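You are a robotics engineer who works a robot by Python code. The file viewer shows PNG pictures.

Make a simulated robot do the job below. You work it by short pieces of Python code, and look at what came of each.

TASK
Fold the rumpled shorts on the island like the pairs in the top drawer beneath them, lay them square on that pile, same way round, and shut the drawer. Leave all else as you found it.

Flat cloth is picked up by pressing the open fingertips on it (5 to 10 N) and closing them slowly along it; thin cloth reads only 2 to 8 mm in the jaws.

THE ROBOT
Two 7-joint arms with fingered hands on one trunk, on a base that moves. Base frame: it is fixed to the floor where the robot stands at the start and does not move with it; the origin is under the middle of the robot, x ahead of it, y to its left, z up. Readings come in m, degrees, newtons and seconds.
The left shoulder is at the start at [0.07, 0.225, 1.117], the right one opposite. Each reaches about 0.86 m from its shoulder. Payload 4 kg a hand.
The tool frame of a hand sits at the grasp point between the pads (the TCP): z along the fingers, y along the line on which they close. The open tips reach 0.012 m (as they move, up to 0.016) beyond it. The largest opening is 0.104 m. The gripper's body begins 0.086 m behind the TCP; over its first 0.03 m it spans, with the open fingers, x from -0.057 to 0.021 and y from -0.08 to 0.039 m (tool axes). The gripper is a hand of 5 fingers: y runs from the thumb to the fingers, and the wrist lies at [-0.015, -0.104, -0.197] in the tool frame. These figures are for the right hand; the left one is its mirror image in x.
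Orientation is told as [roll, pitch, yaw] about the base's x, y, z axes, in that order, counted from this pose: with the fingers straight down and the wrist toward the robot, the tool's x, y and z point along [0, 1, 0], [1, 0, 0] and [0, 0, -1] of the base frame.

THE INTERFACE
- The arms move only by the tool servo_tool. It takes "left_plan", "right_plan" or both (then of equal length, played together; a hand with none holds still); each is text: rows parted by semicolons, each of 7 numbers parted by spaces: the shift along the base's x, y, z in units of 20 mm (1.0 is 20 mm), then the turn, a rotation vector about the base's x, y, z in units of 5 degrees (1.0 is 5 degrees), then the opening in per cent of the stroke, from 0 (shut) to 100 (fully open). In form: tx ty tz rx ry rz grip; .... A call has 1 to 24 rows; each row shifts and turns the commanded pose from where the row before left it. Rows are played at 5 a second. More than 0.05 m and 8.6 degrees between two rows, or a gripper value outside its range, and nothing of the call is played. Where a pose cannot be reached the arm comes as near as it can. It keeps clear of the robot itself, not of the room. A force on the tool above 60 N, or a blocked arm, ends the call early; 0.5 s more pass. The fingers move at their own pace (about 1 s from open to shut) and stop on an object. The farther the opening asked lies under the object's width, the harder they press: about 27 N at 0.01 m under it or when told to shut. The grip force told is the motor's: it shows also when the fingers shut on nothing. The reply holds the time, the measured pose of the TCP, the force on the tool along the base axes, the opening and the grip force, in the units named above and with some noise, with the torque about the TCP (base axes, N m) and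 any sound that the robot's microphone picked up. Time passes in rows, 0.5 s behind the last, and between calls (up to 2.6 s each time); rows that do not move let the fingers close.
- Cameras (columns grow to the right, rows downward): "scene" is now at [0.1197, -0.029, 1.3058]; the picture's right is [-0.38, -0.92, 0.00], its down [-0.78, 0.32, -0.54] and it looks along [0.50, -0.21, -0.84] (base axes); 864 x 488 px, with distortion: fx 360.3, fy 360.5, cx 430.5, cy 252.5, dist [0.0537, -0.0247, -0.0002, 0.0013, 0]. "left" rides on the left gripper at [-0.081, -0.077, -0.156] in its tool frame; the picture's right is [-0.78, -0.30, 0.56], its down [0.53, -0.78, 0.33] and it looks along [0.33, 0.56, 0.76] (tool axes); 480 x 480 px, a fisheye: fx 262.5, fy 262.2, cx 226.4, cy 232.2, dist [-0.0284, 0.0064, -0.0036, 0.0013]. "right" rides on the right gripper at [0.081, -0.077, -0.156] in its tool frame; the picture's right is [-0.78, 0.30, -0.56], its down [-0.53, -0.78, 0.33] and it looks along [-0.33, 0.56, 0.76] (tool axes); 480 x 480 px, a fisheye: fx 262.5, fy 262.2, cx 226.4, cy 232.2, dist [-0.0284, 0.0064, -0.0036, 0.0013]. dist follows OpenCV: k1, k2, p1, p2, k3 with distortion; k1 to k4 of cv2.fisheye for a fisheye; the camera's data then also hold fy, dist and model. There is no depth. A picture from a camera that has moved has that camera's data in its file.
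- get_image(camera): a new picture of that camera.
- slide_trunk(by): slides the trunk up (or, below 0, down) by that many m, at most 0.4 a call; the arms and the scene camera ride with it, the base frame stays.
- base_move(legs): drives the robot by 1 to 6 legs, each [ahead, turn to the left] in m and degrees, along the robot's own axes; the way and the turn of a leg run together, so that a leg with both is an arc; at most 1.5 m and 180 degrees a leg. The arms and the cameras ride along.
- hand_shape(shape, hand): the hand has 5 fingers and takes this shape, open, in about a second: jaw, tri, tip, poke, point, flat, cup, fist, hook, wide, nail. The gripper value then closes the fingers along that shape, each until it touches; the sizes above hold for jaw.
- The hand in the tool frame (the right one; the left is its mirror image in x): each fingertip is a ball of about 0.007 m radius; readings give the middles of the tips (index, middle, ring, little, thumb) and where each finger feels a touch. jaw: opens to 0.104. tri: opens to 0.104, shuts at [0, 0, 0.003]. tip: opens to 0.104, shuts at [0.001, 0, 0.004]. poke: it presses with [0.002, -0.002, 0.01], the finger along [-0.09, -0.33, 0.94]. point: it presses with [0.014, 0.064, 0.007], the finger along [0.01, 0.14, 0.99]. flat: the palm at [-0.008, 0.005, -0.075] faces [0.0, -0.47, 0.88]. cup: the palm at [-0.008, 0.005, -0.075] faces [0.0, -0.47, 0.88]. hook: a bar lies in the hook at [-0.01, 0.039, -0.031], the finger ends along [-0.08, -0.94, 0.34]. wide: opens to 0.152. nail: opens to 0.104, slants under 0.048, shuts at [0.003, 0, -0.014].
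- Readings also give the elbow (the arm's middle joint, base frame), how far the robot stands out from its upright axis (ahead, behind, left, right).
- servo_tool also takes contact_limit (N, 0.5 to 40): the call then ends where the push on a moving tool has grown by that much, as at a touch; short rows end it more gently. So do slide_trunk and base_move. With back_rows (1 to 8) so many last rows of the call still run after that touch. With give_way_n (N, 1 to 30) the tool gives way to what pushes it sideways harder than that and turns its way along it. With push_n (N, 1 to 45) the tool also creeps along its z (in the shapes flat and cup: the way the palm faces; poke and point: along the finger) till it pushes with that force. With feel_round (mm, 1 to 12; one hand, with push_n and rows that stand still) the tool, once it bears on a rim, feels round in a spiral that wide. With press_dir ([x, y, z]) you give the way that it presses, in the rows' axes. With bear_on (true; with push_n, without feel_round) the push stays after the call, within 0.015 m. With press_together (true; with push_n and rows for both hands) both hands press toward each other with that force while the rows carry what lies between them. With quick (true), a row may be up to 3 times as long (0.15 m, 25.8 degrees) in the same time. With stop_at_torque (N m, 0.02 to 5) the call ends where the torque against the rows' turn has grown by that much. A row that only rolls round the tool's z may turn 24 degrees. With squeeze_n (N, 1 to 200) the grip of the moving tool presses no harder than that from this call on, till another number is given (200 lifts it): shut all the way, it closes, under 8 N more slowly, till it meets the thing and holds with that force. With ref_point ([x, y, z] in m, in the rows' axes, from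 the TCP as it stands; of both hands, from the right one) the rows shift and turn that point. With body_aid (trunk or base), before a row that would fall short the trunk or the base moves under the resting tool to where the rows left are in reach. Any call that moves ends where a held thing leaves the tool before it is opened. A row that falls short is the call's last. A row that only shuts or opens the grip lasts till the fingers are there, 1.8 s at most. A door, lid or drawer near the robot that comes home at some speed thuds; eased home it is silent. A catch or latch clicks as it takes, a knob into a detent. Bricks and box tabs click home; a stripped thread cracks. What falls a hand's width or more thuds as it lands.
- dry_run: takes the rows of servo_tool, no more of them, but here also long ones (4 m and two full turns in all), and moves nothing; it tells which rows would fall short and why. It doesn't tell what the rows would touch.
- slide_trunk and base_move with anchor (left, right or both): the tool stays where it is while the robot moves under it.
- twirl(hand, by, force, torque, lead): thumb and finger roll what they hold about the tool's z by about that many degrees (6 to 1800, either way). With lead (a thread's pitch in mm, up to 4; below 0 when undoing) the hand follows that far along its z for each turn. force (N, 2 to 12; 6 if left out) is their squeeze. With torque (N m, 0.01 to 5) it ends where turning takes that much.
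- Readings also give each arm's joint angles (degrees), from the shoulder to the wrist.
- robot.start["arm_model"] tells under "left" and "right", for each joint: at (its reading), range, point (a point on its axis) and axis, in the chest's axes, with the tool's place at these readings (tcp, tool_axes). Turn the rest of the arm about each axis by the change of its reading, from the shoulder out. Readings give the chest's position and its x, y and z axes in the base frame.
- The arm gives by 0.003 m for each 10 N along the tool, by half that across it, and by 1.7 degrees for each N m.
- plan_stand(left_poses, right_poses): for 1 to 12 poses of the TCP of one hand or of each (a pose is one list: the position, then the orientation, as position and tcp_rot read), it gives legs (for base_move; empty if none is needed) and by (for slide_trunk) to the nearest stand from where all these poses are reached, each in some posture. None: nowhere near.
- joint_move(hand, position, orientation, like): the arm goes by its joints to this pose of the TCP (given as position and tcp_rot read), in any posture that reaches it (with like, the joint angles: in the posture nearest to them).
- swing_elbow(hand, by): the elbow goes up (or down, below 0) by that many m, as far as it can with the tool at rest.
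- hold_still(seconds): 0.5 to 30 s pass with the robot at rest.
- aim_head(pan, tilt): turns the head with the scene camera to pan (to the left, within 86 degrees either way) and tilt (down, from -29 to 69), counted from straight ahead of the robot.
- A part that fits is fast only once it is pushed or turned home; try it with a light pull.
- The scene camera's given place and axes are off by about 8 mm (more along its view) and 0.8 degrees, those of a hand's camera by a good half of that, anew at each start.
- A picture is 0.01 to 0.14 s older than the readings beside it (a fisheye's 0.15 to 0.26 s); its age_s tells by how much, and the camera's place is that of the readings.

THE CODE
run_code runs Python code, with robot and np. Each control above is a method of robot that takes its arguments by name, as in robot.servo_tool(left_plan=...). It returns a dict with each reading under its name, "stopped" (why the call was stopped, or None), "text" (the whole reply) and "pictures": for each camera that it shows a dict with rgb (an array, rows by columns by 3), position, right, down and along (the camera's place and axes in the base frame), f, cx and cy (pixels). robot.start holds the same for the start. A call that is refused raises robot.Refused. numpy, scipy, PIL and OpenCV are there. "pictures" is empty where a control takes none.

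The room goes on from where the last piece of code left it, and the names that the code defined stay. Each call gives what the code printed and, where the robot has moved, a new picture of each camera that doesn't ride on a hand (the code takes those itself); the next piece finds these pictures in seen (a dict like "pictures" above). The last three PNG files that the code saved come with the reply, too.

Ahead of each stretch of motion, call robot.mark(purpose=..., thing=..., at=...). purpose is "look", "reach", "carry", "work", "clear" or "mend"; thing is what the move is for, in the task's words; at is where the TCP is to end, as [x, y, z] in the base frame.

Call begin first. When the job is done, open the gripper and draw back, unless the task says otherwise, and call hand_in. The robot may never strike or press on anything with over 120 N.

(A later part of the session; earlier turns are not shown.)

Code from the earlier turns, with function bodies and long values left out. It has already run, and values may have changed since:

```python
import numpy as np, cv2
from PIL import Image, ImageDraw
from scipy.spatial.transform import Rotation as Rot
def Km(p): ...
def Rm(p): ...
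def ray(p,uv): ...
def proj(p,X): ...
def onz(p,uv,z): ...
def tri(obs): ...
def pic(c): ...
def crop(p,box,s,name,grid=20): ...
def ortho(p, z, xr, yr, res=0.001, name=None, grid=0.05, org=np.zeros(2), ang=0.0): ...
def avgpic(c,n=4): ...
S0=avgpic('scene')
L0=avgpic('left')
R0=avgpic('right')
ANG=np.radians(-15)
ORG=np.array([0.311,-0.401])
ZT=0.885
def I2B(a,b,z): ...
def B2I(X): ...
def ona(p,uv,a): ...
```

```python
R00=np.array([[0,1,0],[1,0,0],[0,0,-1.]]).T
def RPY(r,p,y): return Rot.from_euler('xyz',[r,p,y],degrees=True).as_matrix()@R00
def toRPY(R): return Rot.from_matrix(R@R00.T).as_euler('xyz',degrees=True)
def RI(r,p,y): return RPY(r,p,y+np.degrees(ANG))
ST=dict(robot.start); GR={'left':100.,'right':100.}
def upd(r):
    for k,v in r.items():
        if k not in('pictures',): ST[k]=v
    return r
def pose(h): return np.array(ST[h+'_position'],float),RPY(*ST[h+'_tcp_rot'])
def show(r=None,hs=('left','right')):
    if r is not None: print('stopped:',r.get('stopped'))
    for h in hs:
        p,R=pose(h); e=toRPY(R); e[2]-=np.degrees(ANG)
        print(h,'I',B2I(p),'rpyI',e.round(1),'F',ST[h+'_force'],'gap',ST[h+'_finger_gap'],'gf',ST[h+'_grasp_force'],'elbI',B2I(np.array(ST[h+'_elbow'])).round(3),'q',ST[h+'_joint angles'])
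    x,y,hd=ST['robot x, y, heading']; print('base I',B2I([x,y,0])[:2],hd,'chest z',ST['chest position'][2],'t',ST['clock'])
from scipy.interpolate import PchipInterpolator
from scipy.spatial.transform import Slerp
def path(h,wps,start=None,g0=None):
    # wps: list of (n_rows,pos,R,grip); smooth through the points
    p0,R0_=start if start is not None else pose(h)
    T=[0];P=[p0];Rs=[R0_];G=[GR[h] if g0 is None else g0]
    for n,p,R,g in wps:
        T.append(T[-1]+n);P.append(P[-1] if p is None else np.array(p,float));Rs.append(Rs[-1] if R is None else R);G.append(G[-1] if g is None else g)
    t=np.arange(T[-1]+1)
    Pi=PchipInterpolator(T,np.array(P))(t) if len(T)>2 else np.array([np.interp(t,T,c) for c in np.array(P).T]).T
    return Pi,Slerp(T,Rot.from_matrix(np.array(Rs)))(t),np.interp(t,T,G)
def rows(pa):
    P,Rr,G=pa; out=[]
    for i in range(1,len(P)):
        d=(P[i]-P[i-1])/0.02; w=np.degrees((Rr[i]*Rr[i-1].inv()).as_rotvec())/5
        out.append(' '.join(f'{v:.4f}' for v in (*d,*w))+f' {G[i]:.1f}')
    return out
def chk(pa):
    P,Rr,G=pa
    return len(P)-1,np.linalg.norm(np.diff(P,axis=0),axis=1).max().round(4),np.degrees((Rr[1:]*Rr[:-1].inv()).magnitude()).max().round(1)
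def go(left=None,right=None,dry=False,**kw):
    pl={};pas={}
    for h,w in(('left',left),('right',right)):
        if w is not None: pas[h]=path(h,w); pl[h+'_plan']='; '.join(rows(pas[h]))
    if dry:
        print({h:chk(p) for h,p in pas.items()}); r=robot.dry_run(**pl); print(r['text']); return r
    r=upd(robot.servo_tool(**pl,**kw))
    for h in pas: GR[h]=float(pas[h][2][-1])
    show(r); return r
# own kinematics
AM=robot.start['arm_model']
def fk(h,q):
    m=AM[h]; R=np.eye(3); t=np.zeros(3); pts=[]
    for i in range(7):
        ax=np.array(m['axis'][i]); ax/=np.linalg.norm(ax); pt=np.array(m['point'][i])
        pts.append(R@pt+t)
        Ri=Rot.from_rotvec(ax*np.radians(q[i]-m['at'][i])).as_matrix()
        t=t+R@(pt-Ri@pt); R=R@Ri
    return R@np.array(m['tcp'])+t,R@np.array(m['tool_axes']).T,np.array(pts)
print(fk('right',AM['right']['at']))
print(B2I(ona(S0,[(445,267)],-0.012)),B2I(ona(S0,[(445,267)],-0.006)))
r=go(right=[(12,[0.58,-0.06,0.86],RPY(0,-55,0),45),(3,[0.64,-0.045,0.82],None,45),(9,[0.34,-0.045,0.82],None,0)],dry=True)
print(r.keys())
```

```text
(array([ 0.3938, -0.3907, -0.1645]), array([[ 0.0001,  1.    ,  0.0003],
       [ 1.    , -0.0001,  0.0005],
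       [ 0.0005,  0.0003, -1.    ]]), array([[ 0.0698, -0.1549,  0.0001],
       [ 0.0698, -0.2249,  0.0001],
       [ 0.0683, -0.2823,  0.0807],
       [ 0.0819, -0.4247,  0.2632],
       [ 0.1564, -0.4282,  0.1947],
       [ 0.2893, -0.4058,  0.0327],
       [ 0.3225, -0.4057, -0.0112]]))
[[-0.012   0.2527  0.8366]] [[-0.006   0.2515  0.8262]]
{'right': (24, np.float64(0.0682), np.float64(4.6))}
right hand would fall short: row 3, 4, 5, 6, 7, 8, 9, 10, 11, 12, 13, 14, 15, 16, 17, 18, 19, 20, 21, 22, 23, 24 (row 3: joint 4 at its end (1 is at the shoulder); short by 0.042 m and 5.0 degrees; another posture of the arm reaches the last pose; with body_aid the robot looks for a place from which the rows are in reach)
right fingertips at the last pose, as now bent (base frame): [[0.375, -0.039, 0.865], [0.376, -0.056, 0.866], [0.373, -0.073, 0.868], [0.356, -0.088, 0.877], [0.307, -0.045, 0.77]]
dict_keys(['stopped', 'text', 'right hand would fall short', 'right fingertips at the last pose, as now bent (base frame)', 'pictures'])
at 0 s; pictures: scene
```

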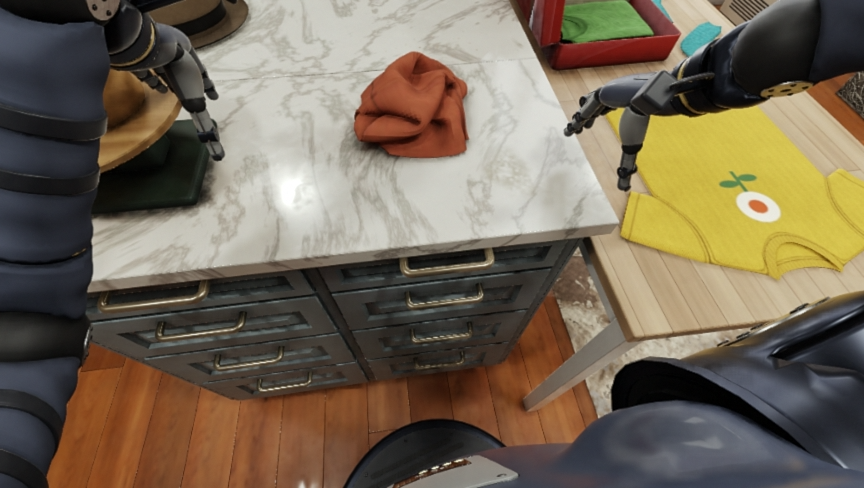

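```python
from scipy.optimize import least_squares
def chest():
    return np.array(ST['chest position'],float),np.array(ST['chest axes'],float).T
def ik(h,p,R,q0,w=0.002):
    # p,R in chest axes
    rg=np.array(AM[h]['range'],float); mid=rg.mean(1); half=(rg[:,1]-rg[:,0])/2
    q0=np.clip(q0,rg[:,0]+1e-3,rg[:,1]-1e-3)
    def f(q):
        t,Rq,_=fk(h,q)
        return np.r_[t-p,0.3*Rot.from_matrix(Rq@R.T).as_rotvec(),w*((q-mid)/half)**3]
    s=least_squares(f,q0,bounds=(rg[:,0],rg[:,1]),x_scale=50,max_nfev=60)
    e=f(s.x)
    return s.x,np.linalg.norm(e[:3]),np.degrees(np.linalg.norm(e[3:6])/0.3),np.minimum(s.x-rg[:,0],rg[:,1]-s.x).min()
def iks(h,p,R,n=8,seed=0):
    rs=np.random.RandomState(seed); rg=np.array(AM[h]['range'],float); out=[]
    for i in range(n):
        q,e,er,m=ik(h,np.array(p,float),R,rg[:,0]+(rg[:,1]-rg[:,0])*(0.15+0.7*rs.rand(7)))
        if e<0.003 and er<1 and not any(np.abs(q-o[0]).max()<15 for o in out): out.append((q,m,fk(h,q)[2][3]))
    return out
import time;t=time.time()
for dz in (0,0.15):
  for p,R in [([0.64,-0.045,0.83],RPY(0,-55,0)),([0.36,-0.045,0.83],RPY(0,-55,0)),([0.6,-0.15,0.89],RPY(0,0,0))]:
    print(dz,p,toRPY(R).round())
    for q,m,e in iks('right',np.array(p)-[0,0,1.1175+dz],R): print('   ',q.round(),round(m),e.round(2))
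print(time.time()-t)
```

```text
0 [0.64, -0.045, 0.83] [  0. -55.   0.]
    [ 26.  16. -54.  94. -56. -53.  82.] 39 [ 0.22 -0.3  -0.28]
    [ 38.  22. -70.  94. -49. -64.  92.] 45 [ 0.27 -0.33 -0.24]
0 [0.36, -0.045, 0.83] [  0. -55.   0.]
    [-13.  23. -63. 128. -88. -65.  78.] 16 [ 0.01 -0.34 -0.3 ]
    [-54. -23. -25. 128. 164. -12. 163.] 0 [-0.16 -0.09 -0.19]
    [-41.  -1. -36. 128.  69.  27. -94.] 16 [-0.13 -0.21 -0.26]
0 [0.6, -0.15, 0.89] [0. 0. 0.]
    [ 70.  39. -68. 103.  45. -82.  59.] 33 [ 0.32 -0.42 -0.09]
    [-65. 147.  51. 103.  64. -50.  83.] 0 [ 0.33 -0.39  0.11]
    [ 37. -22.   9. 103. 158.  98. 167.] 1 [ 0.27 -0.1  -0.23]
    [  93.   41.  -99.  103. -124.   67. -109.] 40 [ 0.33 -0.43  0.01]
    [  43.   18.  -28.  103.   19. -100.   31.] 15 [ 0.3  -0.32 -0.22]
    [ -65.  147.   51.  103. -116.   50.  -97.] 0 [ 0.33 -0.39  0.11]
0.15 [0.64, -0.045, 0.83] [  0. -55.   0.]
    [ 23.   9. -57.  64. -84. -49. 116.] 32 [ 0.21 -0.26 -0.3 ]
    [ 31.  13. -73.  64. -71. -58. 118.] 36 [ 0.24 -0.28 -0.28]
    [ 10.  -8. -20.  64.  53.  27. -54.] 15 [ 0.14 -0.17 -0.32]
0.15 [0.36, -0.045, 0.83] [  0. -55.   0.]
    [ -9.  22. -66.  99. -98. -70. 107.] 45 [ 0.03 -0.33 -0.31]
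    [-42. -23.  -9.  99. 164. -33. 171.] 0 [-0.12 -0.09 -0.24]
    [-28.   8. -39.  99.  56.  46. -63.] 31 [-0.07 -0.26 -0.3 ]
0.15 [0.6, -0.15, 0.89] [0. 0. 0.]
    [ 48.  34. -63.  94.  26. -70.  55.] 45 [ 0.29 -0.39 -0.18]
    [ 22. -20.  10.  94. 163.  76. 169.] 1 [ 0.21 -0.11 -0.28]
    [  75.   37. -101.   94. -143.   57. -103.] 21 [ 0.33 -0.41 -0.08]
    [ 26.  12. -23.  94.   7. -79.  24.] 35 [ 0.23 -0.29 -0.28]
9.458419799804688
at 0 s; pictures: none, as the robot has not moved
```

```python
robot.mark(purpose='reach',thing='top drawer',at=[float(v) for v in I2B(-0.012,0.26,0.83)])
r=upd(robot.slide_trunk(by=0.15)); show(r)
r=upd(robot.base_move(legs=[[-0.04,-15],[-0.21,0]])); show(r); print(r['text'])
S1=avgpic('scene');L1=avgpic('left');R1=avgpic('right')
Image.fromarray(np.hstack([L1['rgb'],R1['rgb']])).resize((1920,960),Image.BICUBIC).save('a.png')
Image.fromarray(S1['rgb']).resize((1728,976),Image.BICUBIC).save('b.png')
```

```text
stopped: None
left I [0.1376 0.5361 1.163 ] rpyI [ 0.2  0.  15. ] F [0.0, 0.6, 0.5] gap 0.1035 gf 0.0 elbI [-0.121  0.671  1.135] q [63.1, 11.2, -35.3, 101.1, 25.9, -115.0, 40.9]
right I [0.0775 0.0314 1.1009] rpyI [ 0.2  0.  15. ] F [0.0, 0.0, 0.1] gap 0.1037 gf 0.1 elbI [-0.214 -0.082  1.528] q [1.2, 144.3, -30.8, 134.3, 65.0, -6.7, 69.7]
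base I [-0.4072  0.3128] -0.0 chest z 1.2669 t 2.4
stopped: None
left I [-0.0724  0.3822  1.1638] rpyI [-0.1  0.   0.1] F [0.0, -0.3, -0.1] gap 0.1035 gf 0.1 elbI [-0.288  0.58   1.134] q [63.2, 11.2, -35.2, 101.0, 25.9, -115.1, 40.9]
right I [-0.2601 -0.0881  1.102 ] rpyI [ 0.   0.  -0.1] F [0.0, -1.1, -0.2] gap 0.1035 gf 0.0 elbI [-0.573 -0.121  1.53 ] q [1.0, 144.6, -30.6, 134.2, 65.3, -6.5, 69.7]
base I [-0.6584  0.3013] -15.2 chest z 1.2677 t 5.5
clock: 5.5
left_position: [0.34, -0.0131, 1.1638]
left_tcp_rot: [-0.1, 0.0, -14.9]
left_force: [0.0, -0.3, -0.1]
left_ft_torque: [-0.01, 0.01, -0.02]
left_finger_gap: 0.1035
left_grasp_force: 0.1
left_shape: jaw
left_fingertips: [[-0.0061, 0.0574, 0.0027], [0.0106, 0.0593, 0.0037], [0.0277, 0.0594, 0.0001], [0.0425, 0.0566, -0.0195], [-0.0003, -0.0585, 0.0017]]
left_joint angles: [63.2, 11.2, -35.2, 101.0, 25.9, -115.1, 40.9]
left_elbow: [0.1827, 0.2336, 1.134]
right_position: [0.037, -0.4188, 1.102]
right_tcp_rot: [0.0, 0.0, -15.1]
right_force: [0.0, -1.1, -0.2]
right_ft_torque: [0.03, 0.07, -0.02]
right_finger_gap: 0.1035
right_grasp_force: 0.0
right_shape: jaw
right_fingertips: [[0.006, 0.0579, 0.0028], [-0.0112, 0.0596, 0.0044], [-0.0277, 0.0594, 0.0002], [-0.043, 0.0563, -0.0185], [-0.0002, -0.0587, 0.0021]]
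right_joint angles: [1.0, 144.6, -30.6, 134.2, 65.3, -6.5, 69.7]
right_elbow: [-0.2741, -0.3691, 1.5302]
trunk travel left (down, up): [-0.762, 0.178]
robot x, y, heading: [-0.247, 0.0604, -15.2]
stands out: [0.659, 0.27, 0.346, 0.5]
chest position: [-0.2428, 0.0597, 1.2677]
chest axes: [[0.9657, -0.2598, -0.0009], [0.2598, 0.9657, 0.0002], [0.0008, -0.0004, 1.0]]
head pan, tilt: [-22.4, 57.4]
at 6 s; pictures: scene, a.png, b.png
```

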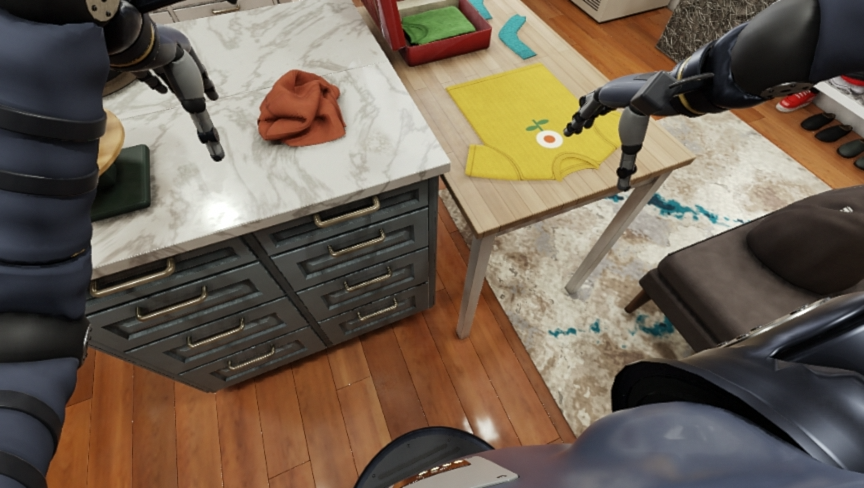

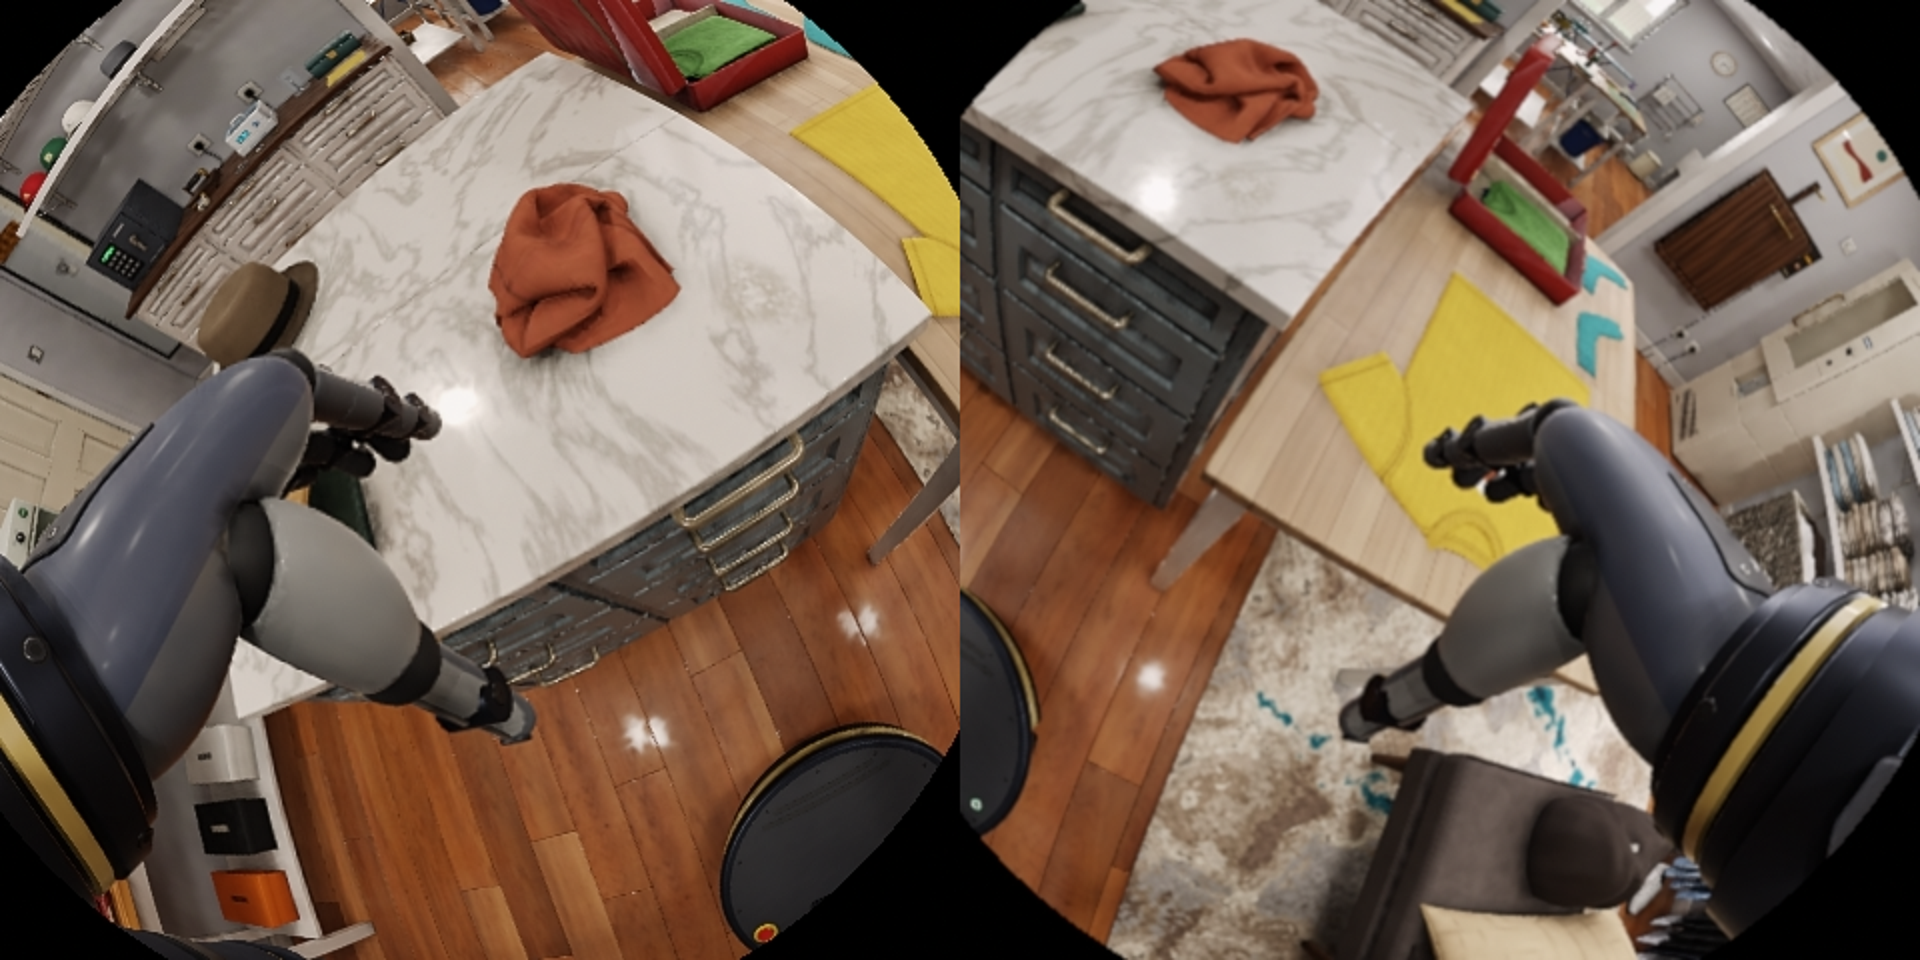

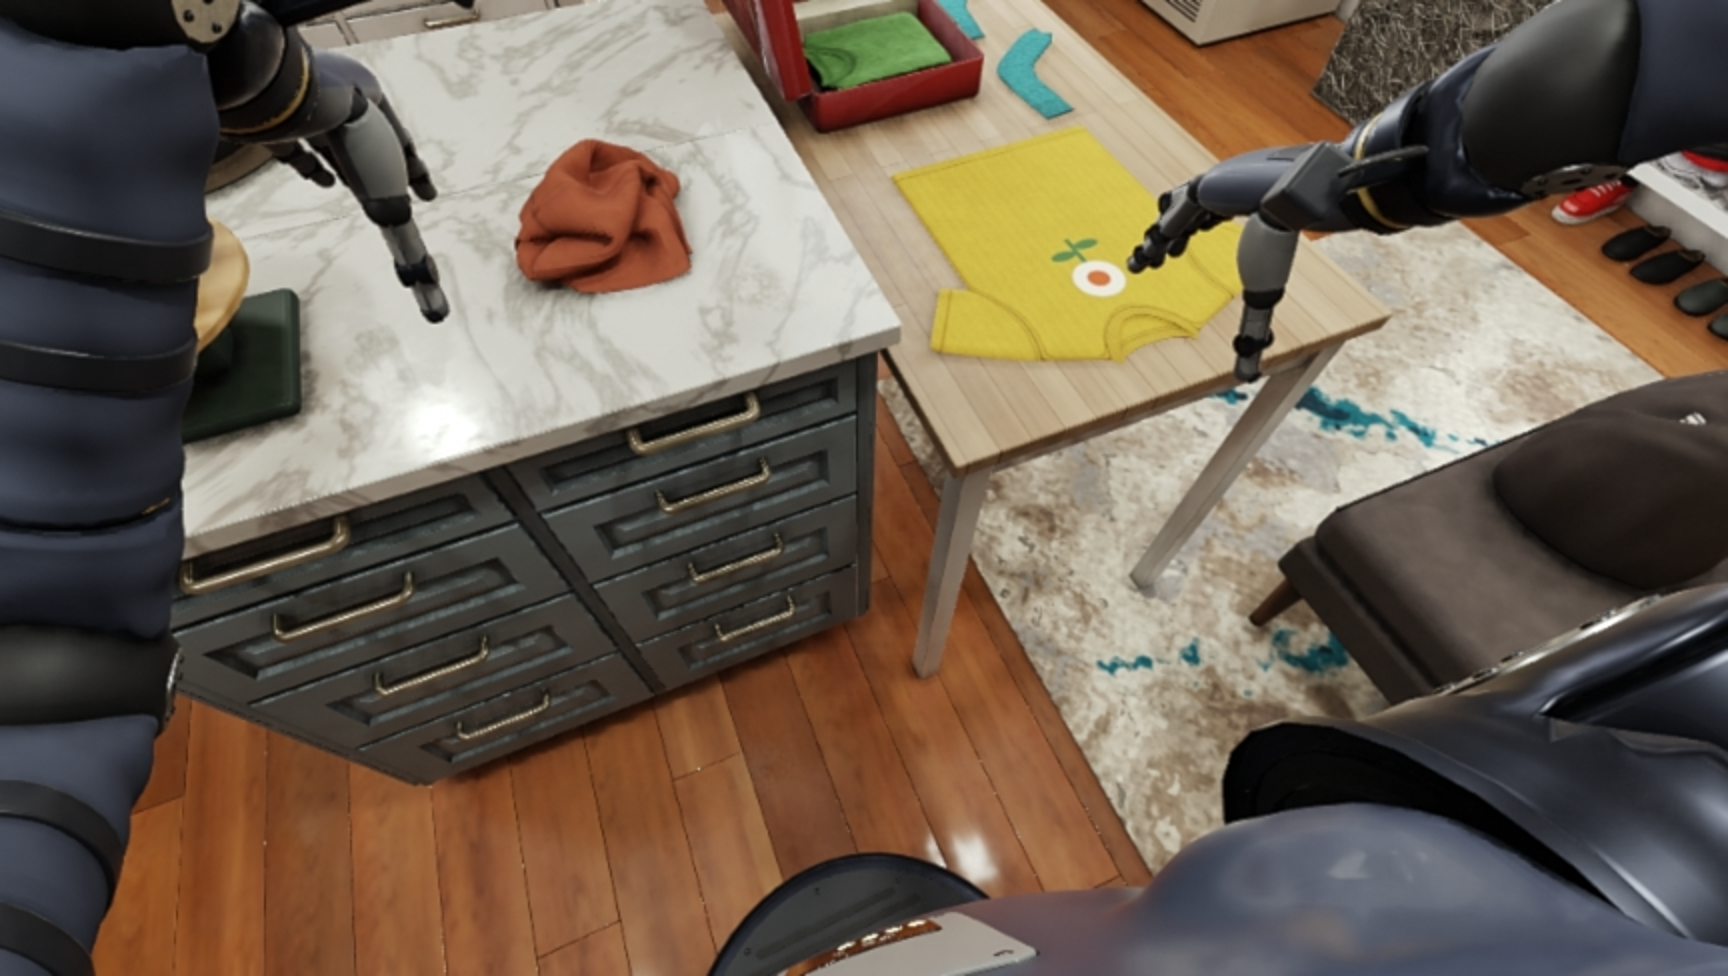

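```python
def toC(p,R):
    c,A=chest(); return A.T@(np.array(p)-c),A.T@R
def fromC(P):
    c,A=chest(); return np.array(P)@A.T+c
pre=I2B(-0.12,0.26,0.90); Rh=RI(0,-55,0)
q1,e,er,m=ik('right',*toC(pre,Rh),np.array([10,15,-60,90,-80,-60,110.])); print(q1.round(),e,er,m)
q0=np.array(ST['right_joint angles'])
for s in np.linspace(0,1,9):
    t,R,pts=fk('right',q0+(q1-q0)*s); print(round(s,2),B2I(fromC(t)).round(2),B2I(fromC(pts[3])).round(2),B2I(fromC(pts[5])).round(2))
crop(S1,(300,180,400,250),10,'a.png',10)
crop(R1,(30,80,110,150),10,'b.png',10)
crop(L1,(325,200,425,290),10,'c.png',10)
```

```text
[  9.  18. -56.  98. -76. -56.  93.] 1.1782120406103777e-06 0.00036277657820183703 40.53413134200737
0.0 [-0.26 -0.09  1.1 ] [-0.57 -0.12  1.53] [-0.36 -0.1   1.3 ]
0.12 [-0.25 -0.12  1.06] [-0.58 -0.19  1.47] [-0.36 -0.13  1.25]
0.25 [-0.23 -0.13  1.  ] [-0.58 -0.23  1.39] [-0.35 -0.14  1.19]
0.38 [-0.21 -0.12  0.94] [-0.57 -0.25  1.3 ] [-0.35 -0.13  1.12]
0.5 [-0.18 -0.09  0.89] [-0.56 -0.25  1.2 ] [-0.34 -0.1   1.05]
0.62 [-0.16 -0.03  0.85] [-0.55 -0.22  1.12] [-0.34 -0.04  0.99]
0.75 [-0.14  0.06  0.83] [-0.54 -0.16  1.04] [-0.33  0.04  0.94]
0.88 [-0.12  0.15  0.85] [-0.53 -0.09  0.99] [-0.33  0.14  0.92]
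1.0 [-0.12  0.26  0.9 ] [-0.52 -0.01  0.95] [-0.34  0.24  0.93]
at 6 s; pictures: a.png, b.png, c.png
```

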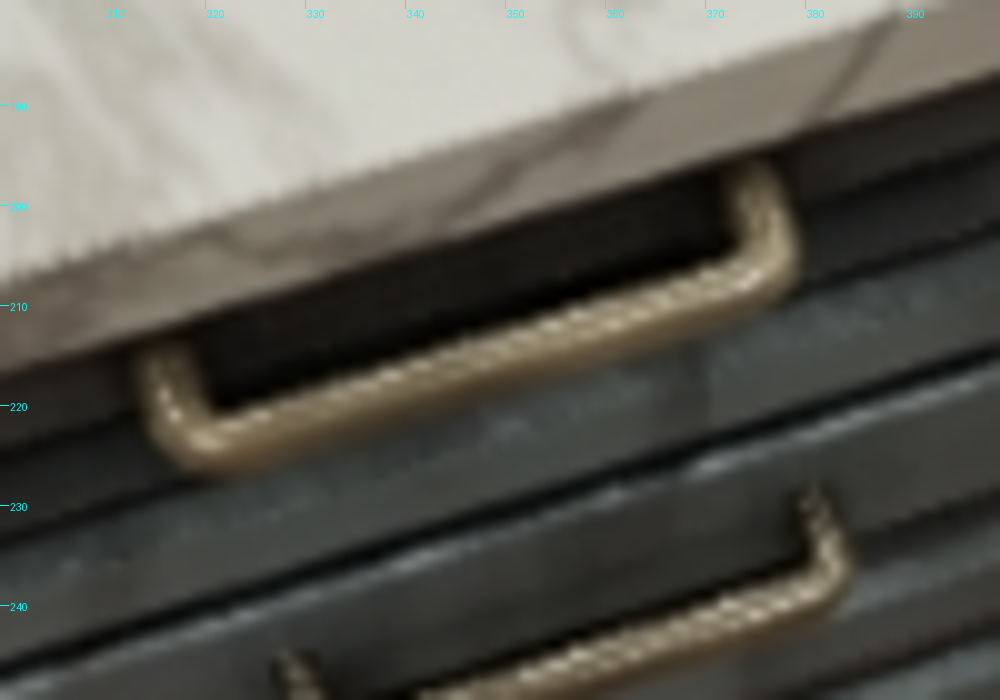

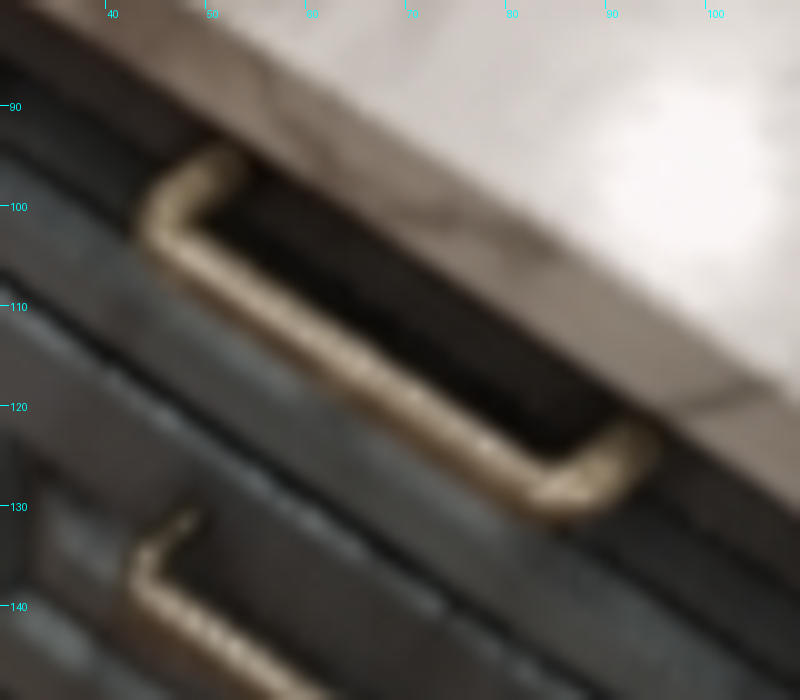

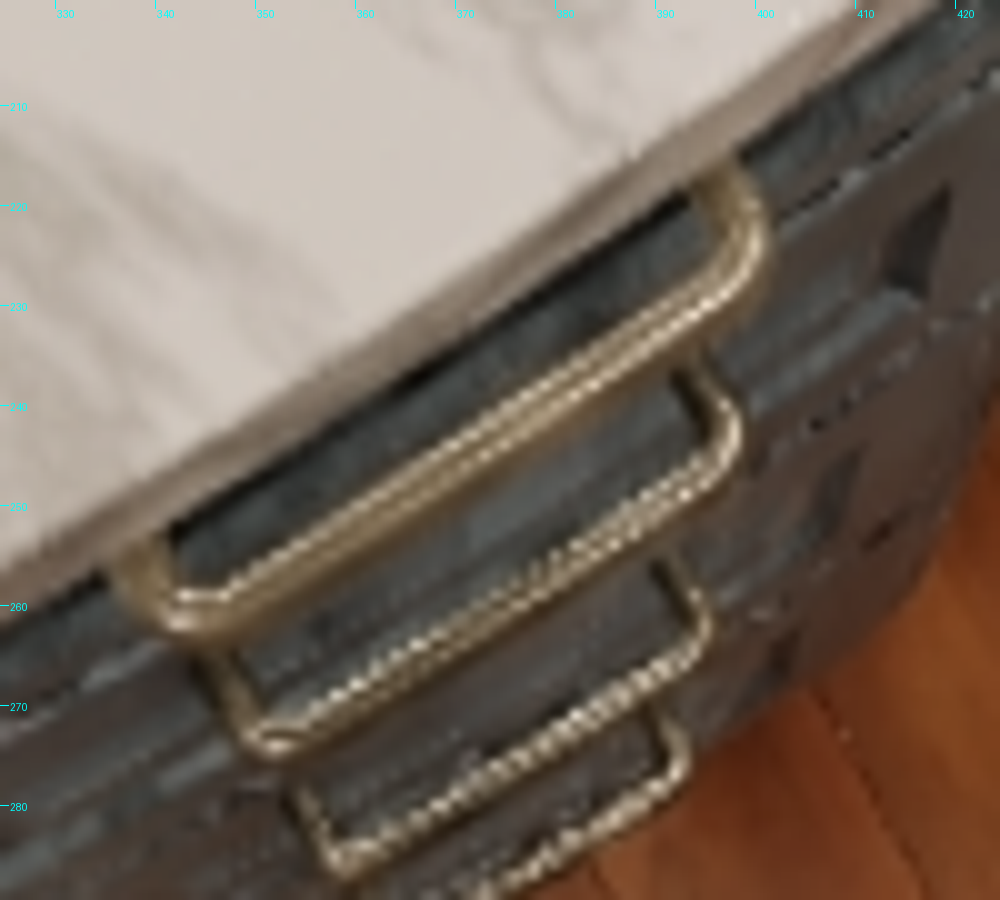

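```python
CAL={c:np.zeros(6) for c in('scene','left','right')}
for p,c in((S0,'scene'),(S1,'scene'),(L0,'left'),(L1,'left'),(R0,'right'),(R1,'right')): p['cam']=c
def cal(p,x=None):
    if x is None: x=CAL[p['cam']]
    raw=p.get('raw',p); q=dict(raw); M=Rm(raw); u,s,vt=np.linalg.svd(M); M=u@vt
    q['position']=np.array(raw['position'])+x[:3]@M
    M2=Rot.from_rotvec(x[3:]).as_matrix().T@M
    q['right'],q['down'],q['along']=M2; q['raw']=raw; return q
def orthoI(p,name=None,z=None,ar=(-0.05,0.6),br=(-0.05,0.7),res=0.001,grid=0.05):
    return ortho(p,ZT if z is None else z,ar,br,res,name,grid,ORG,ANG)
def matches(pa,pb,ar=(0.0,0.8),br=(0.0,0.7),res=0.002,hw=20,sr=12):
    def prep(p):
        im=np.array(orthoI(p,None,None,ar,br,res,0)).astype(np.float32); g=im.mean(2)
        ok=(g>110)&(g<240)&(im.max(2)-im.min(2)<45)
        return cv2.GaussianBlur(g,(0,0),1.2)-cv2.GaussianBlur(g,(0,0),7),cv2.erode(ok.astype(np.uint8),np.ones((9,9),np.uint8))>0
    A,oa=prep(pa);B,ob=prep(pb);out=[]
    for i in range(hw+sr,A.shape[0]-hw-sr,16):
        for j in range(hw+sr,A.shape[1]-hw-sr,16):
            if not(oa[i-hw:i+hw+1,j-hw:j+hw+1].all() and ob[i-hw:i+hw+1,j-hw:j+hw+1].all()): continue
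            T=A[i-hw:i+hw+1,j-hw:j+hw+1]
            if T.std()<1.5: continue
            m=cv2.matchTemplate(B[i-hw-sr:i+hw+sr+1,j-hw-sr:j+hw+sr+1],T,cv2.TM_CCOEFF_NORMED)
            _,mx,_,(x,y)=cv2.minMaxLoc(m)
            if mx<0.8 or min(x,y)==0 or max(x,y)==2*sr: continue
            dx=0.5*(m[y,x-1]-m[y,x+1])/(m[y,x-1]-2*mx+m[y,x+1]); dy=0.5*(m[y-1,x]-m[y+1,x])/(m[y-1,x]-2*mx+m[y+1,x])
            Xa=I2B(ar[1]-i*res,br[1]-j*res,ZT); Xb=I2B(ar[1]-(i+y-sr+dy)*res,br[1]-(j+x-sr+dx)*res,ZT)
            out.append(np.r_[proj(pa,Xa)[0],proj(pb,Xb)[0]])
    return np.array(out)
import itertools
CP=[S0,L0,R0,S1,L1,R1]; MM=[]
for pa,pb in itertools.combinations(CP,2):
    m=matches(pa,pb)
    if len(m): MM.append((pa,pb,m))
print([len(m) for _,_,m in MM])
cams=['scene','left','right']
sig=np.r_[[.005,.005,.008],[np.radians(.6)]*3,([.003]*3+[np.radians(.35)]*3)*2]
def solve_cal(extra=None):
    def f(x):
        o=[]
        for pa,pb,m in MM:
            ia=cams.index(pa['cam']);ib=cams.index(pb['cam'])
            d=onz(cal(pa,x[6*ia:6*ia+6]),m[:,:2],x[18])-onz(cal(pb,x[6*ib:6*ib+6]),m[:,2:],x[18])
            o.append(d[:,:2].ravel()/0.003)
        o.append(x[:18]/sig)
        if extra: o.append(extra(x))
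        return np.concatenate(o)
    s=least_squares(f,np.r_[np.zeros(18),ZT],loss='soft_l1',x_scale=np.r_[sig,0.005])
    r=f(s.x); print('rms mm',np.sqrt(np.mean(r[:-18]**2))*3,'z',s.x[18],'+-',np.sqrt(np.linalg.inv(s.jac.T@s.jac)[18,18]))
    for i,c in enumerate(cams): CAL[c]=s.x[6*i:6*i+6]; print(c,CAL[c][:3],np.degrees(CAL[c][3:]))
    return s.x[18]
z=solve_cal()
X,e=tri([(cal(S1),(319.5,223.5)),(cal(R1),(45.5,102.5)),(cal(L1),(343,260.5)),(cal(S0),(407,272))]);print(B2I(X),e)
X,e=tri([(cal(S1),(376,206.5)),(cal(R1),(85.5,128.5)),(cal(L1),(398,226.5)),(cal(S0),(488.5,262)),(cal(R0),(12,253.5))]);print(B2I(X),e)
```

```text
[67, 31, 70, 85, 25, 23, 114, 8, 19, 12, 88, 90, 20, 20]
rms mm 1.4046074128266968 z 0.9028185117927093 +- 0.004595829029319014
scene [ 0.0017 -0.0071 -0.0037] [-0.577   0.195   0.4325]
left [0.0074 0.0008 0.0034] [-0.6468  0.2383 -0.0918]
right [-0.0008 -0.0021 -0.011 ] [0.3029 0.079  0.391 ]
[-0.0155  0.3081  0.8441] [array([ 0.1, -0.3]), array([0.2, 0.1]), array([0.3, 0.5]), array([-0.7, -0.1])]
[-0.0187  0.185   0.8472] [array([-0.8, -0.7]), array([-1. ,  0.5]), array([ 0.5, -1. ]), array([-0.1,  0.8]), array([0.8, 0.6])]
at 6 s; pictures: none, as the robot has not moved
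```

```python
pre=I2B(-0.11,0.262,0.915)
q1,e,er,m=ik('right',*toC(pre,Rh),q1)
r=upd(robot.joint_move(hand='right',position=[float(v) for v in pre],orientation=[float(v) for v in toRPY(Rh)],like=[float(v) for v in q1])); show(r)
def snap(c,n=4):
    p=avgpic(c,n); p['cam']=c; return p
R2=snap('right');S2=snap('scene')
crop(cal(R2),(0,0,480,480),2,'a.png',40)
```

```text
stopped: None
left I [-0.073   0.3824  1.1641] rpyI [-0.1  0.   0.1] F [-0.3, 0.7, 0.4] gap 0.1035 gf 0.2 elbI [-0.288  0.58   1.134] q [63.2, 11.2, -35.2, 101.0, 26.0, -115.1, 40.8]
right I [-0.11    0.2608  0.915 ] rpyI [ -0.4 -54.9   0.5] F [-0.2, 0.9, 0.1] gap 0.1035 gf 0.1 elbI [-0.522 -0.002  0.952] q [9.6, 16.4, -53.4, 99.3, -73.7, -53.4, 89.1]
base I [-0.6583  0.3013] -15.2 chest z 1.2677 t 10.2
at 10 s; pictures: scene, a.png
```

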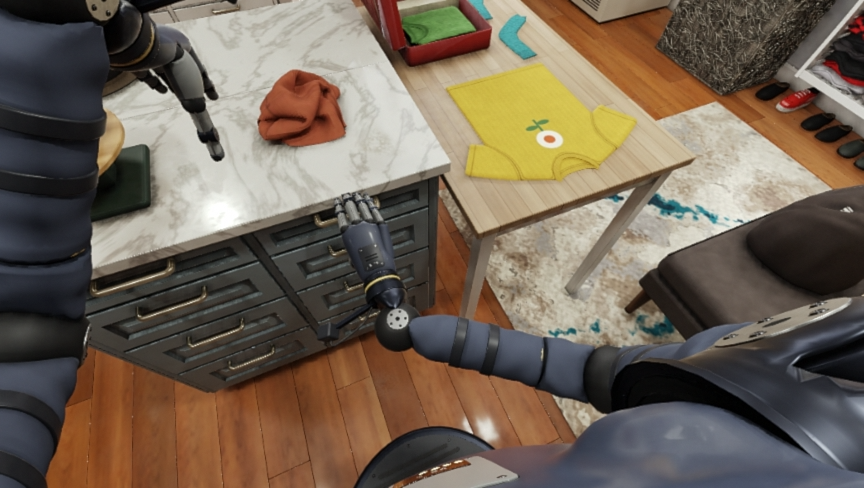

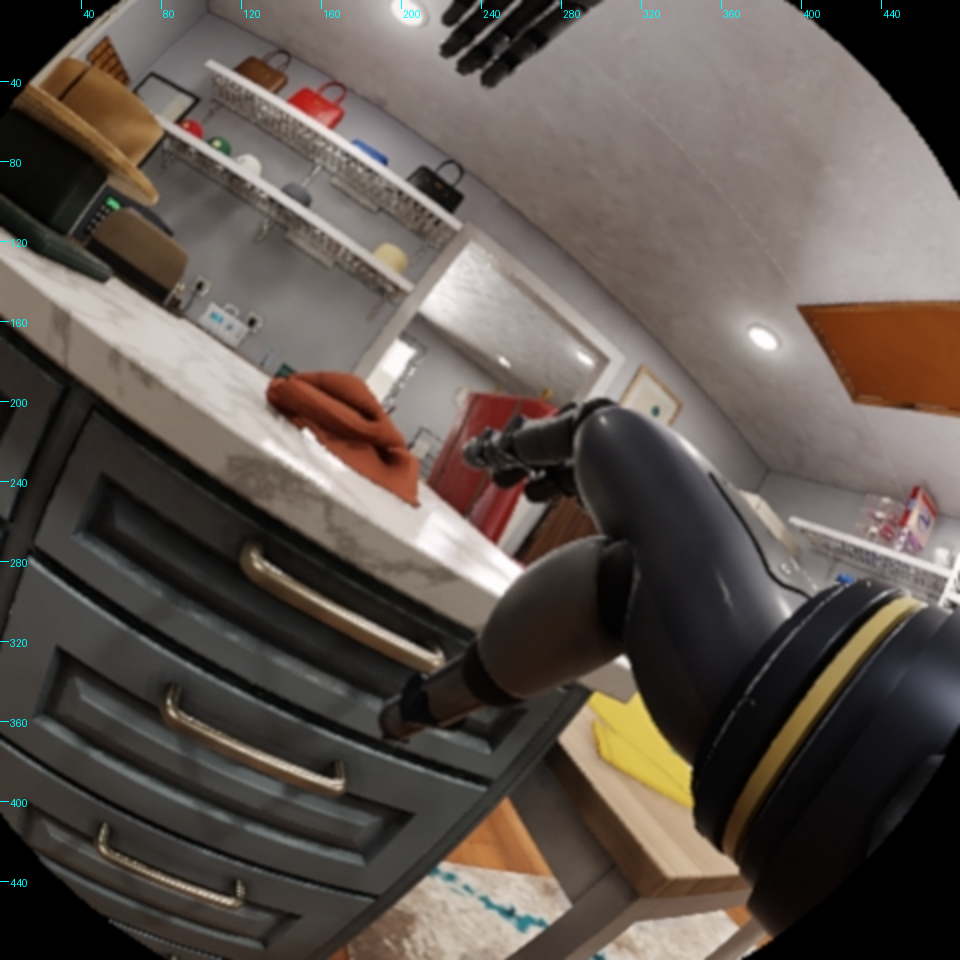

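```python
crop(R2,(100,220,260,360),7,'a.png',10)
for pts in ([(S1,(319.5,223.5)),(R1,(45.5,102.5)),(L1,(343,260.5)),(S0,(407,272)),(R2,(124.5,284))],
            [(S1,(376,206.5)),(R1,(85.5,128.5)),(L1,(398,226.5)),(S0,(488.5,262)),(R2,(216,332))]):
    X,e=tri([(cal(p),uv) for p,uv in pts]);print(B2I(X),e)
for a in (-0.005,0,0.005):
    print(a,B2I(ona(cal(R2),[(50,166),(100,207),(150,246),(200,279),(50,190),(100,232),(200,303)],a)))
im=crop(cal(R2),(0,100,300,400),4,'b.png',20)
orthoI(cal(L1),'c.png',z=0.9)
```

```text
[-0.0121  0.3102  0.8377] [array([-0.5,  0.6]), array([0.5, 1. ]), array([-1. ,  0.3]), array([-2.1,  0.1]), array([4.1, 0.7])]
[-0.0144  0.1847  0.8393] [array([-0.9,  0.1]), array([-0.2,  1.8]), array([-0.8, -1.4]), array([-1.3,  0.9]), array([ 2.5, -0.9])]
-0.005 [[-0.005   0.4601  0.8984]
 [-0.005   0.3825  0.8933]
 [-0.005   0.3118  0.8876]
 [-0.005   0.2412  0.8849]
 [-0.005   0.4447  0.8765]
 [-0.005   0.368   0.8701]
 [-0.005   0.2237  0.8588]]
0 [[ 0.      0.4621  0.8977]
 [-0.      0.3831  0.8925]
 [ 0.      0.3112  0.8867]
 [-0.      0.2394  0.884 ]
 [-0.      0.4464  0.8754]
 [ 0.      0.3684  0.8689]
 [ 0.      0.2216  0.8573]]
0.005 [[0.005  0.4641 0.8969]
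 [0.005  0.3837 0.8917]
 [0.005  0.3106 0.8857]
 [0.005  0.2375 0.883 ]
 [0.005  0.4481 0.8743]
 [0.005  0.3688 0.8676]
 [0.005  0.2194 0.8559]]
at 10 s; pictures: a.png, b.png, c.png
```

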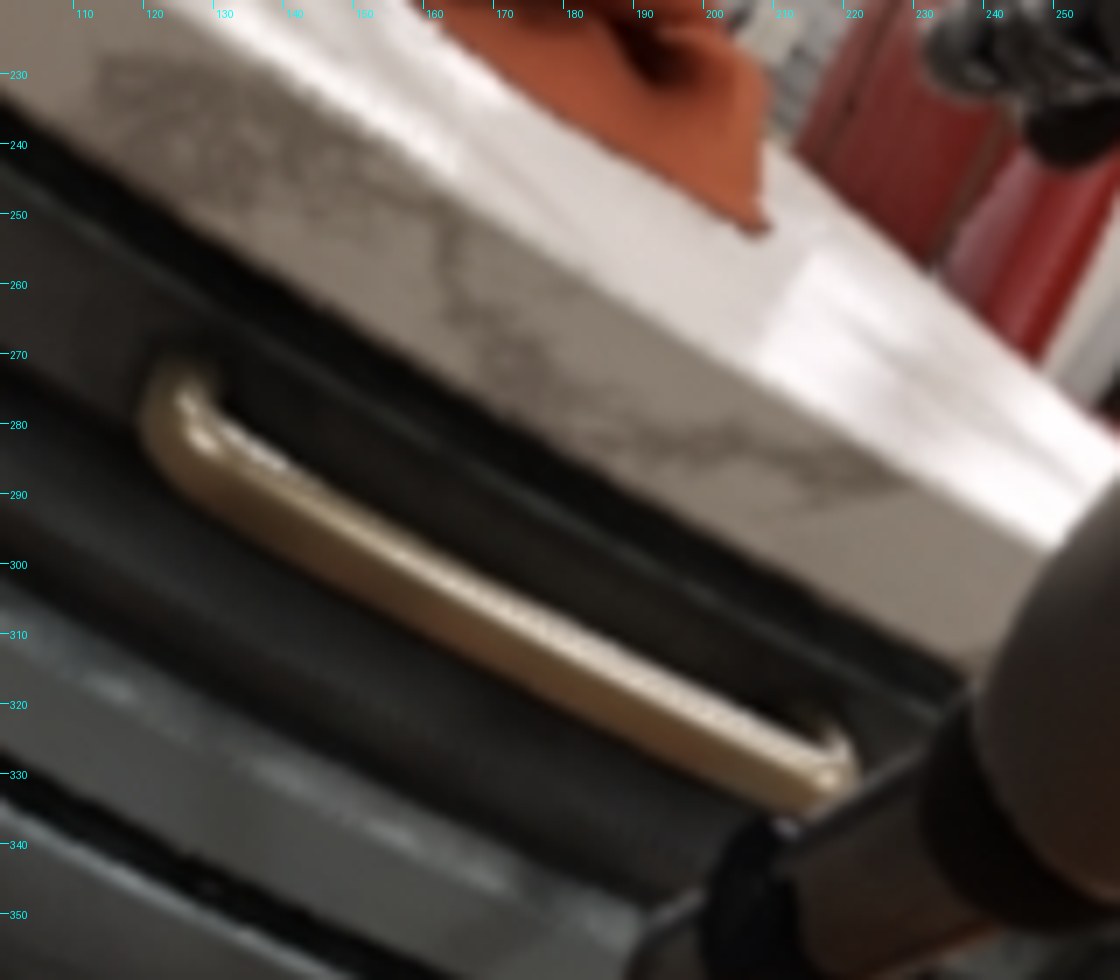

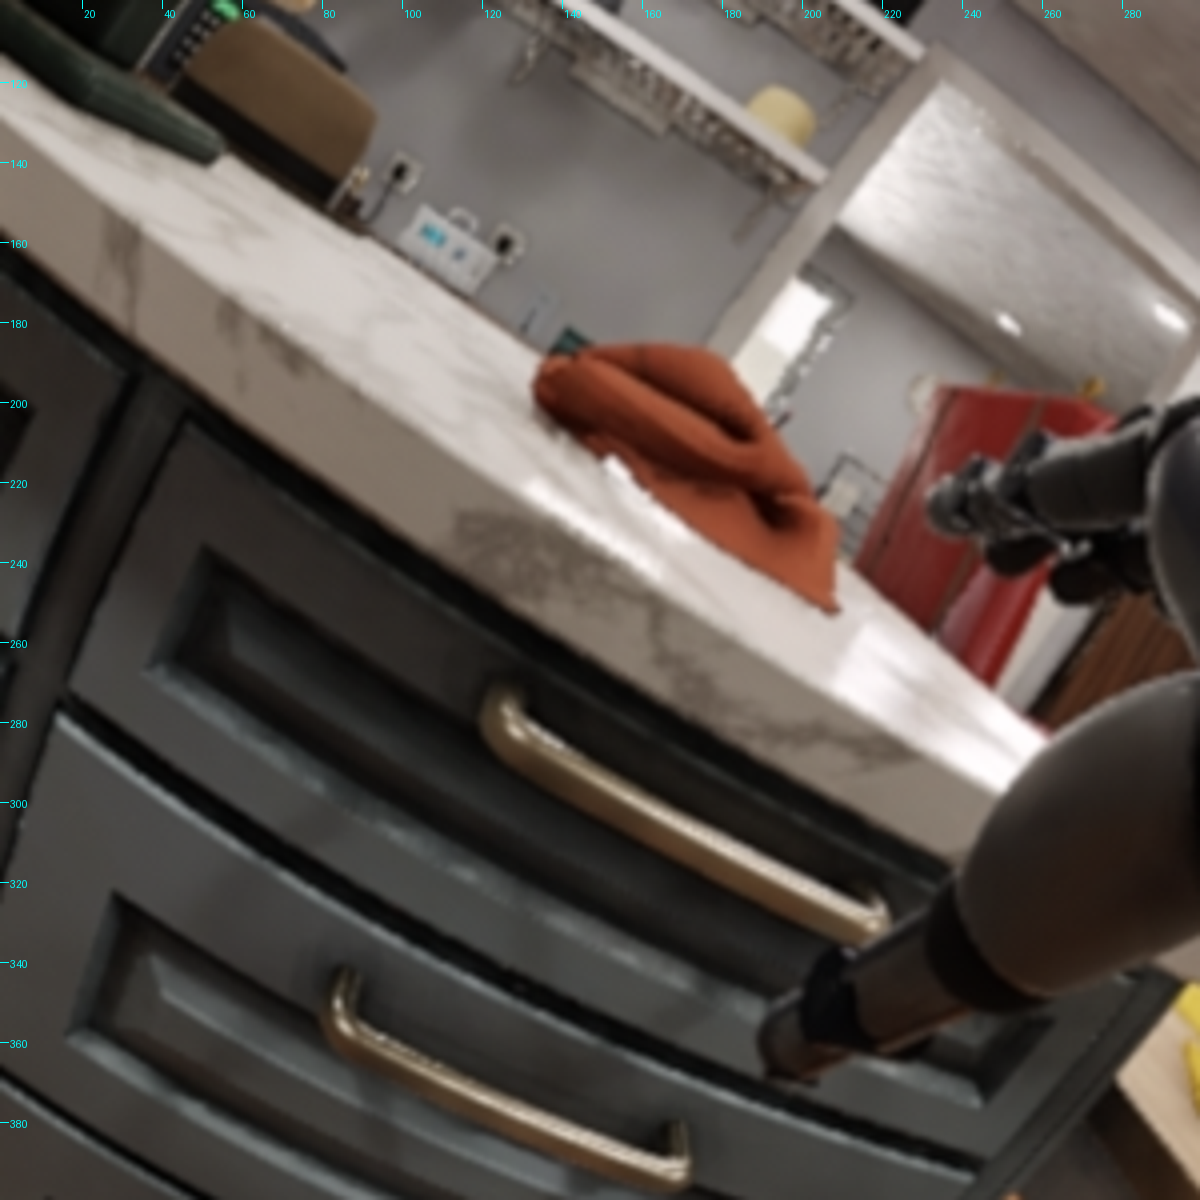

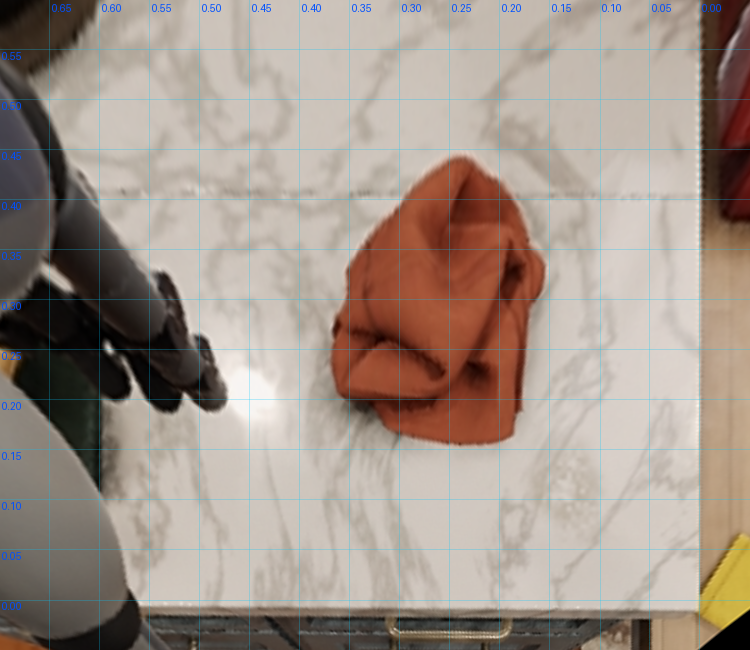

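```python
HP=[[(S1,(319.5,223.5)),(R1,(45.5,102.5)),(L1,(343,260.5)),(S0,(407,272)),(R2,(126,284))],
    [(S1,(376,206.5)),(R1,(85.5,128.5)),(L1,(398,226.5)),(S0,(488.5,262)),(R0,(12,253.5)),(R2,(218,332))],
    [(S0,(466,151)),(R0,(141,130)),(R2,(208,252.5))]]
EDGE=[(R2,[(125,220),(165,247),(207,273),(250,298)]),(S1,[(300,207),(350,192.3),(390,180.3)]),(L1,[(325,254.5),(370,231),(412,200.5)]),(S0,[(280,259),(440,243),(618,222.5)])]
def trix(obs):
    A=np.zeros((3,3));b=np.zeros(3);ds=[]
    for p,uv in obs:
        d=ray(p,uv)[0];M=np.eye(3)-np.outer(d,d);A+=M;b+=M@p['position'];ds.append(M)
    X=np.linalg.solve(A,b); return X,np.concatenate([M@(X-p['position']) for M,(p,_) in zip(ds,obs)])
def extra(x):
    c=lambda p: cal(p,x[6*cams.index(p['cam']):6*cams.index(p['cam'])+6])
    o=[trix([(c(p),uv) for p,uv in obs])[1]/0.001 for obs in HP]
    E=np.vstack([B2I(onz(c(p),uv,x[18])) for p,uv in EDGE[1:]]); k=np.polyfit(E[:,1],E[:,0],1)
    o.append((B2I(ona(c(R2),EDGE[0][1],np.polyval(k,0.27)))[:,2]-x[18])/0.0007)
    return np.concatenate(o)
z=solve_cal(extra)
for obs in HP:
    X,e=tri([(cal(p),uv) for p,uv in obs]);print(B2I(X),e)
for p,uv in EDGE[1:]: print(B2I(onz(cal(p),uv,z)))
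for c in (lambda p:p,cal):
  print(B2I(ona(c(R2),EDGE[0][1]+[(100,234),(150,268),(200,297),(237,316)],-0.005)))
  print(B2I(ona(c(R2),[(150,298.5),(200,324.5)],-0.015)))
  print(B2I(ona(c(R2),[(46,204),(15,274),(128,273),(243,391)],0.02)))
```

```text
rms mm 1.5196525349212573 z 0.9017874782291082 +- 0.0021779487392638982
scene [ 0.0006 -0.0114 -0.0014] [-0.5991  0.0502  0.2607]
left [ 0.005  -0.0033  0.0067] [-0.799   0.1368 -0.2412]
right [ 0.0018 -0.0063 -0.0067] [ 0.4833 -0.0374  0.2027]
[-0.0091  0.3105  0.842 ] [array([-0.2, -0.1]), array([0.2, 0.1]), array([-0.1,  0.5]), array([-1.1, -0.2]), array([1.5, 1.3])]
[-0.0123  0.1861  0.8453] [array([-0.7, -0.6]), array([-1.1,  0.7]), array([ 0.5, -0.9]), array([-0.1,  0.8]), array([1.1, 0.4]), array([-0.1, -0.7])]
[0.1665 0.1927 0.906 ] [array([-0.5, -1.6]), array([-1.6, -1.3]), array([0.7, 1.9])]
[[-0.0047  0.3319  0.9018]
 [-0.0055  0.2301  0.9018]
 [-0.0058  0.1438  0.9018]]
[[-0.0006  0.3295  0.9018]
 [-0.0085  0.2452  0.9018]
 [-0.0071  0.1538  0.9018]]
[[-0.0007  0.4732  0.9018]
 [-0.004   0.2595  0.9018]
 [-0.0038  0.0083  0.9018]]
[[-0.005   0.3446  0.8952]
 [-0.005   0.2924  0.8943]
 [-0.005   0.2355  0.8943]
 [-0.005   0.1693  0.8946]
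 [-0.005   0.36    0.8674]
 [-0.005   0.2937  0.8654]
 [-0.005   0.2257  0.8653]
 [-0.005   0.1693  0.8661]]
[[-0.015   0.2772  0.8377]
 [-0.015   0.2096  0.8378]]
[[0.02   0.4395 0.8526]
 [0.02   0.4396 0.7478]
 [0.02   0.3088 0.8388]
 [0.02   0.0523 0.7435]]
[[-0.005   0.3505  0.9024]
 [-0.005   0.2973  0.9016]
 [-0.005   0.2394  0.9016]
 [-0.005   0.1723  0.9018]
 [-0.005   0.3661  0.8741]
 [-0.005   0.2986  0.8722]
 [-0.005   0.2296  0.8721]
 [-0.005   0.1724  0.873 ]]
[[-0.015   0.2819  0.8439]
 [-0.015   0.2133  0.8441]]
[[0.02   0.4473 0.8594]
 [0.02   0.4472 0.7531]
 [0.02   0.3142 0.8455]
 [0.02   0.0557 0.7497]]
at 10 s; pictures: none, as the robot has not moved
```

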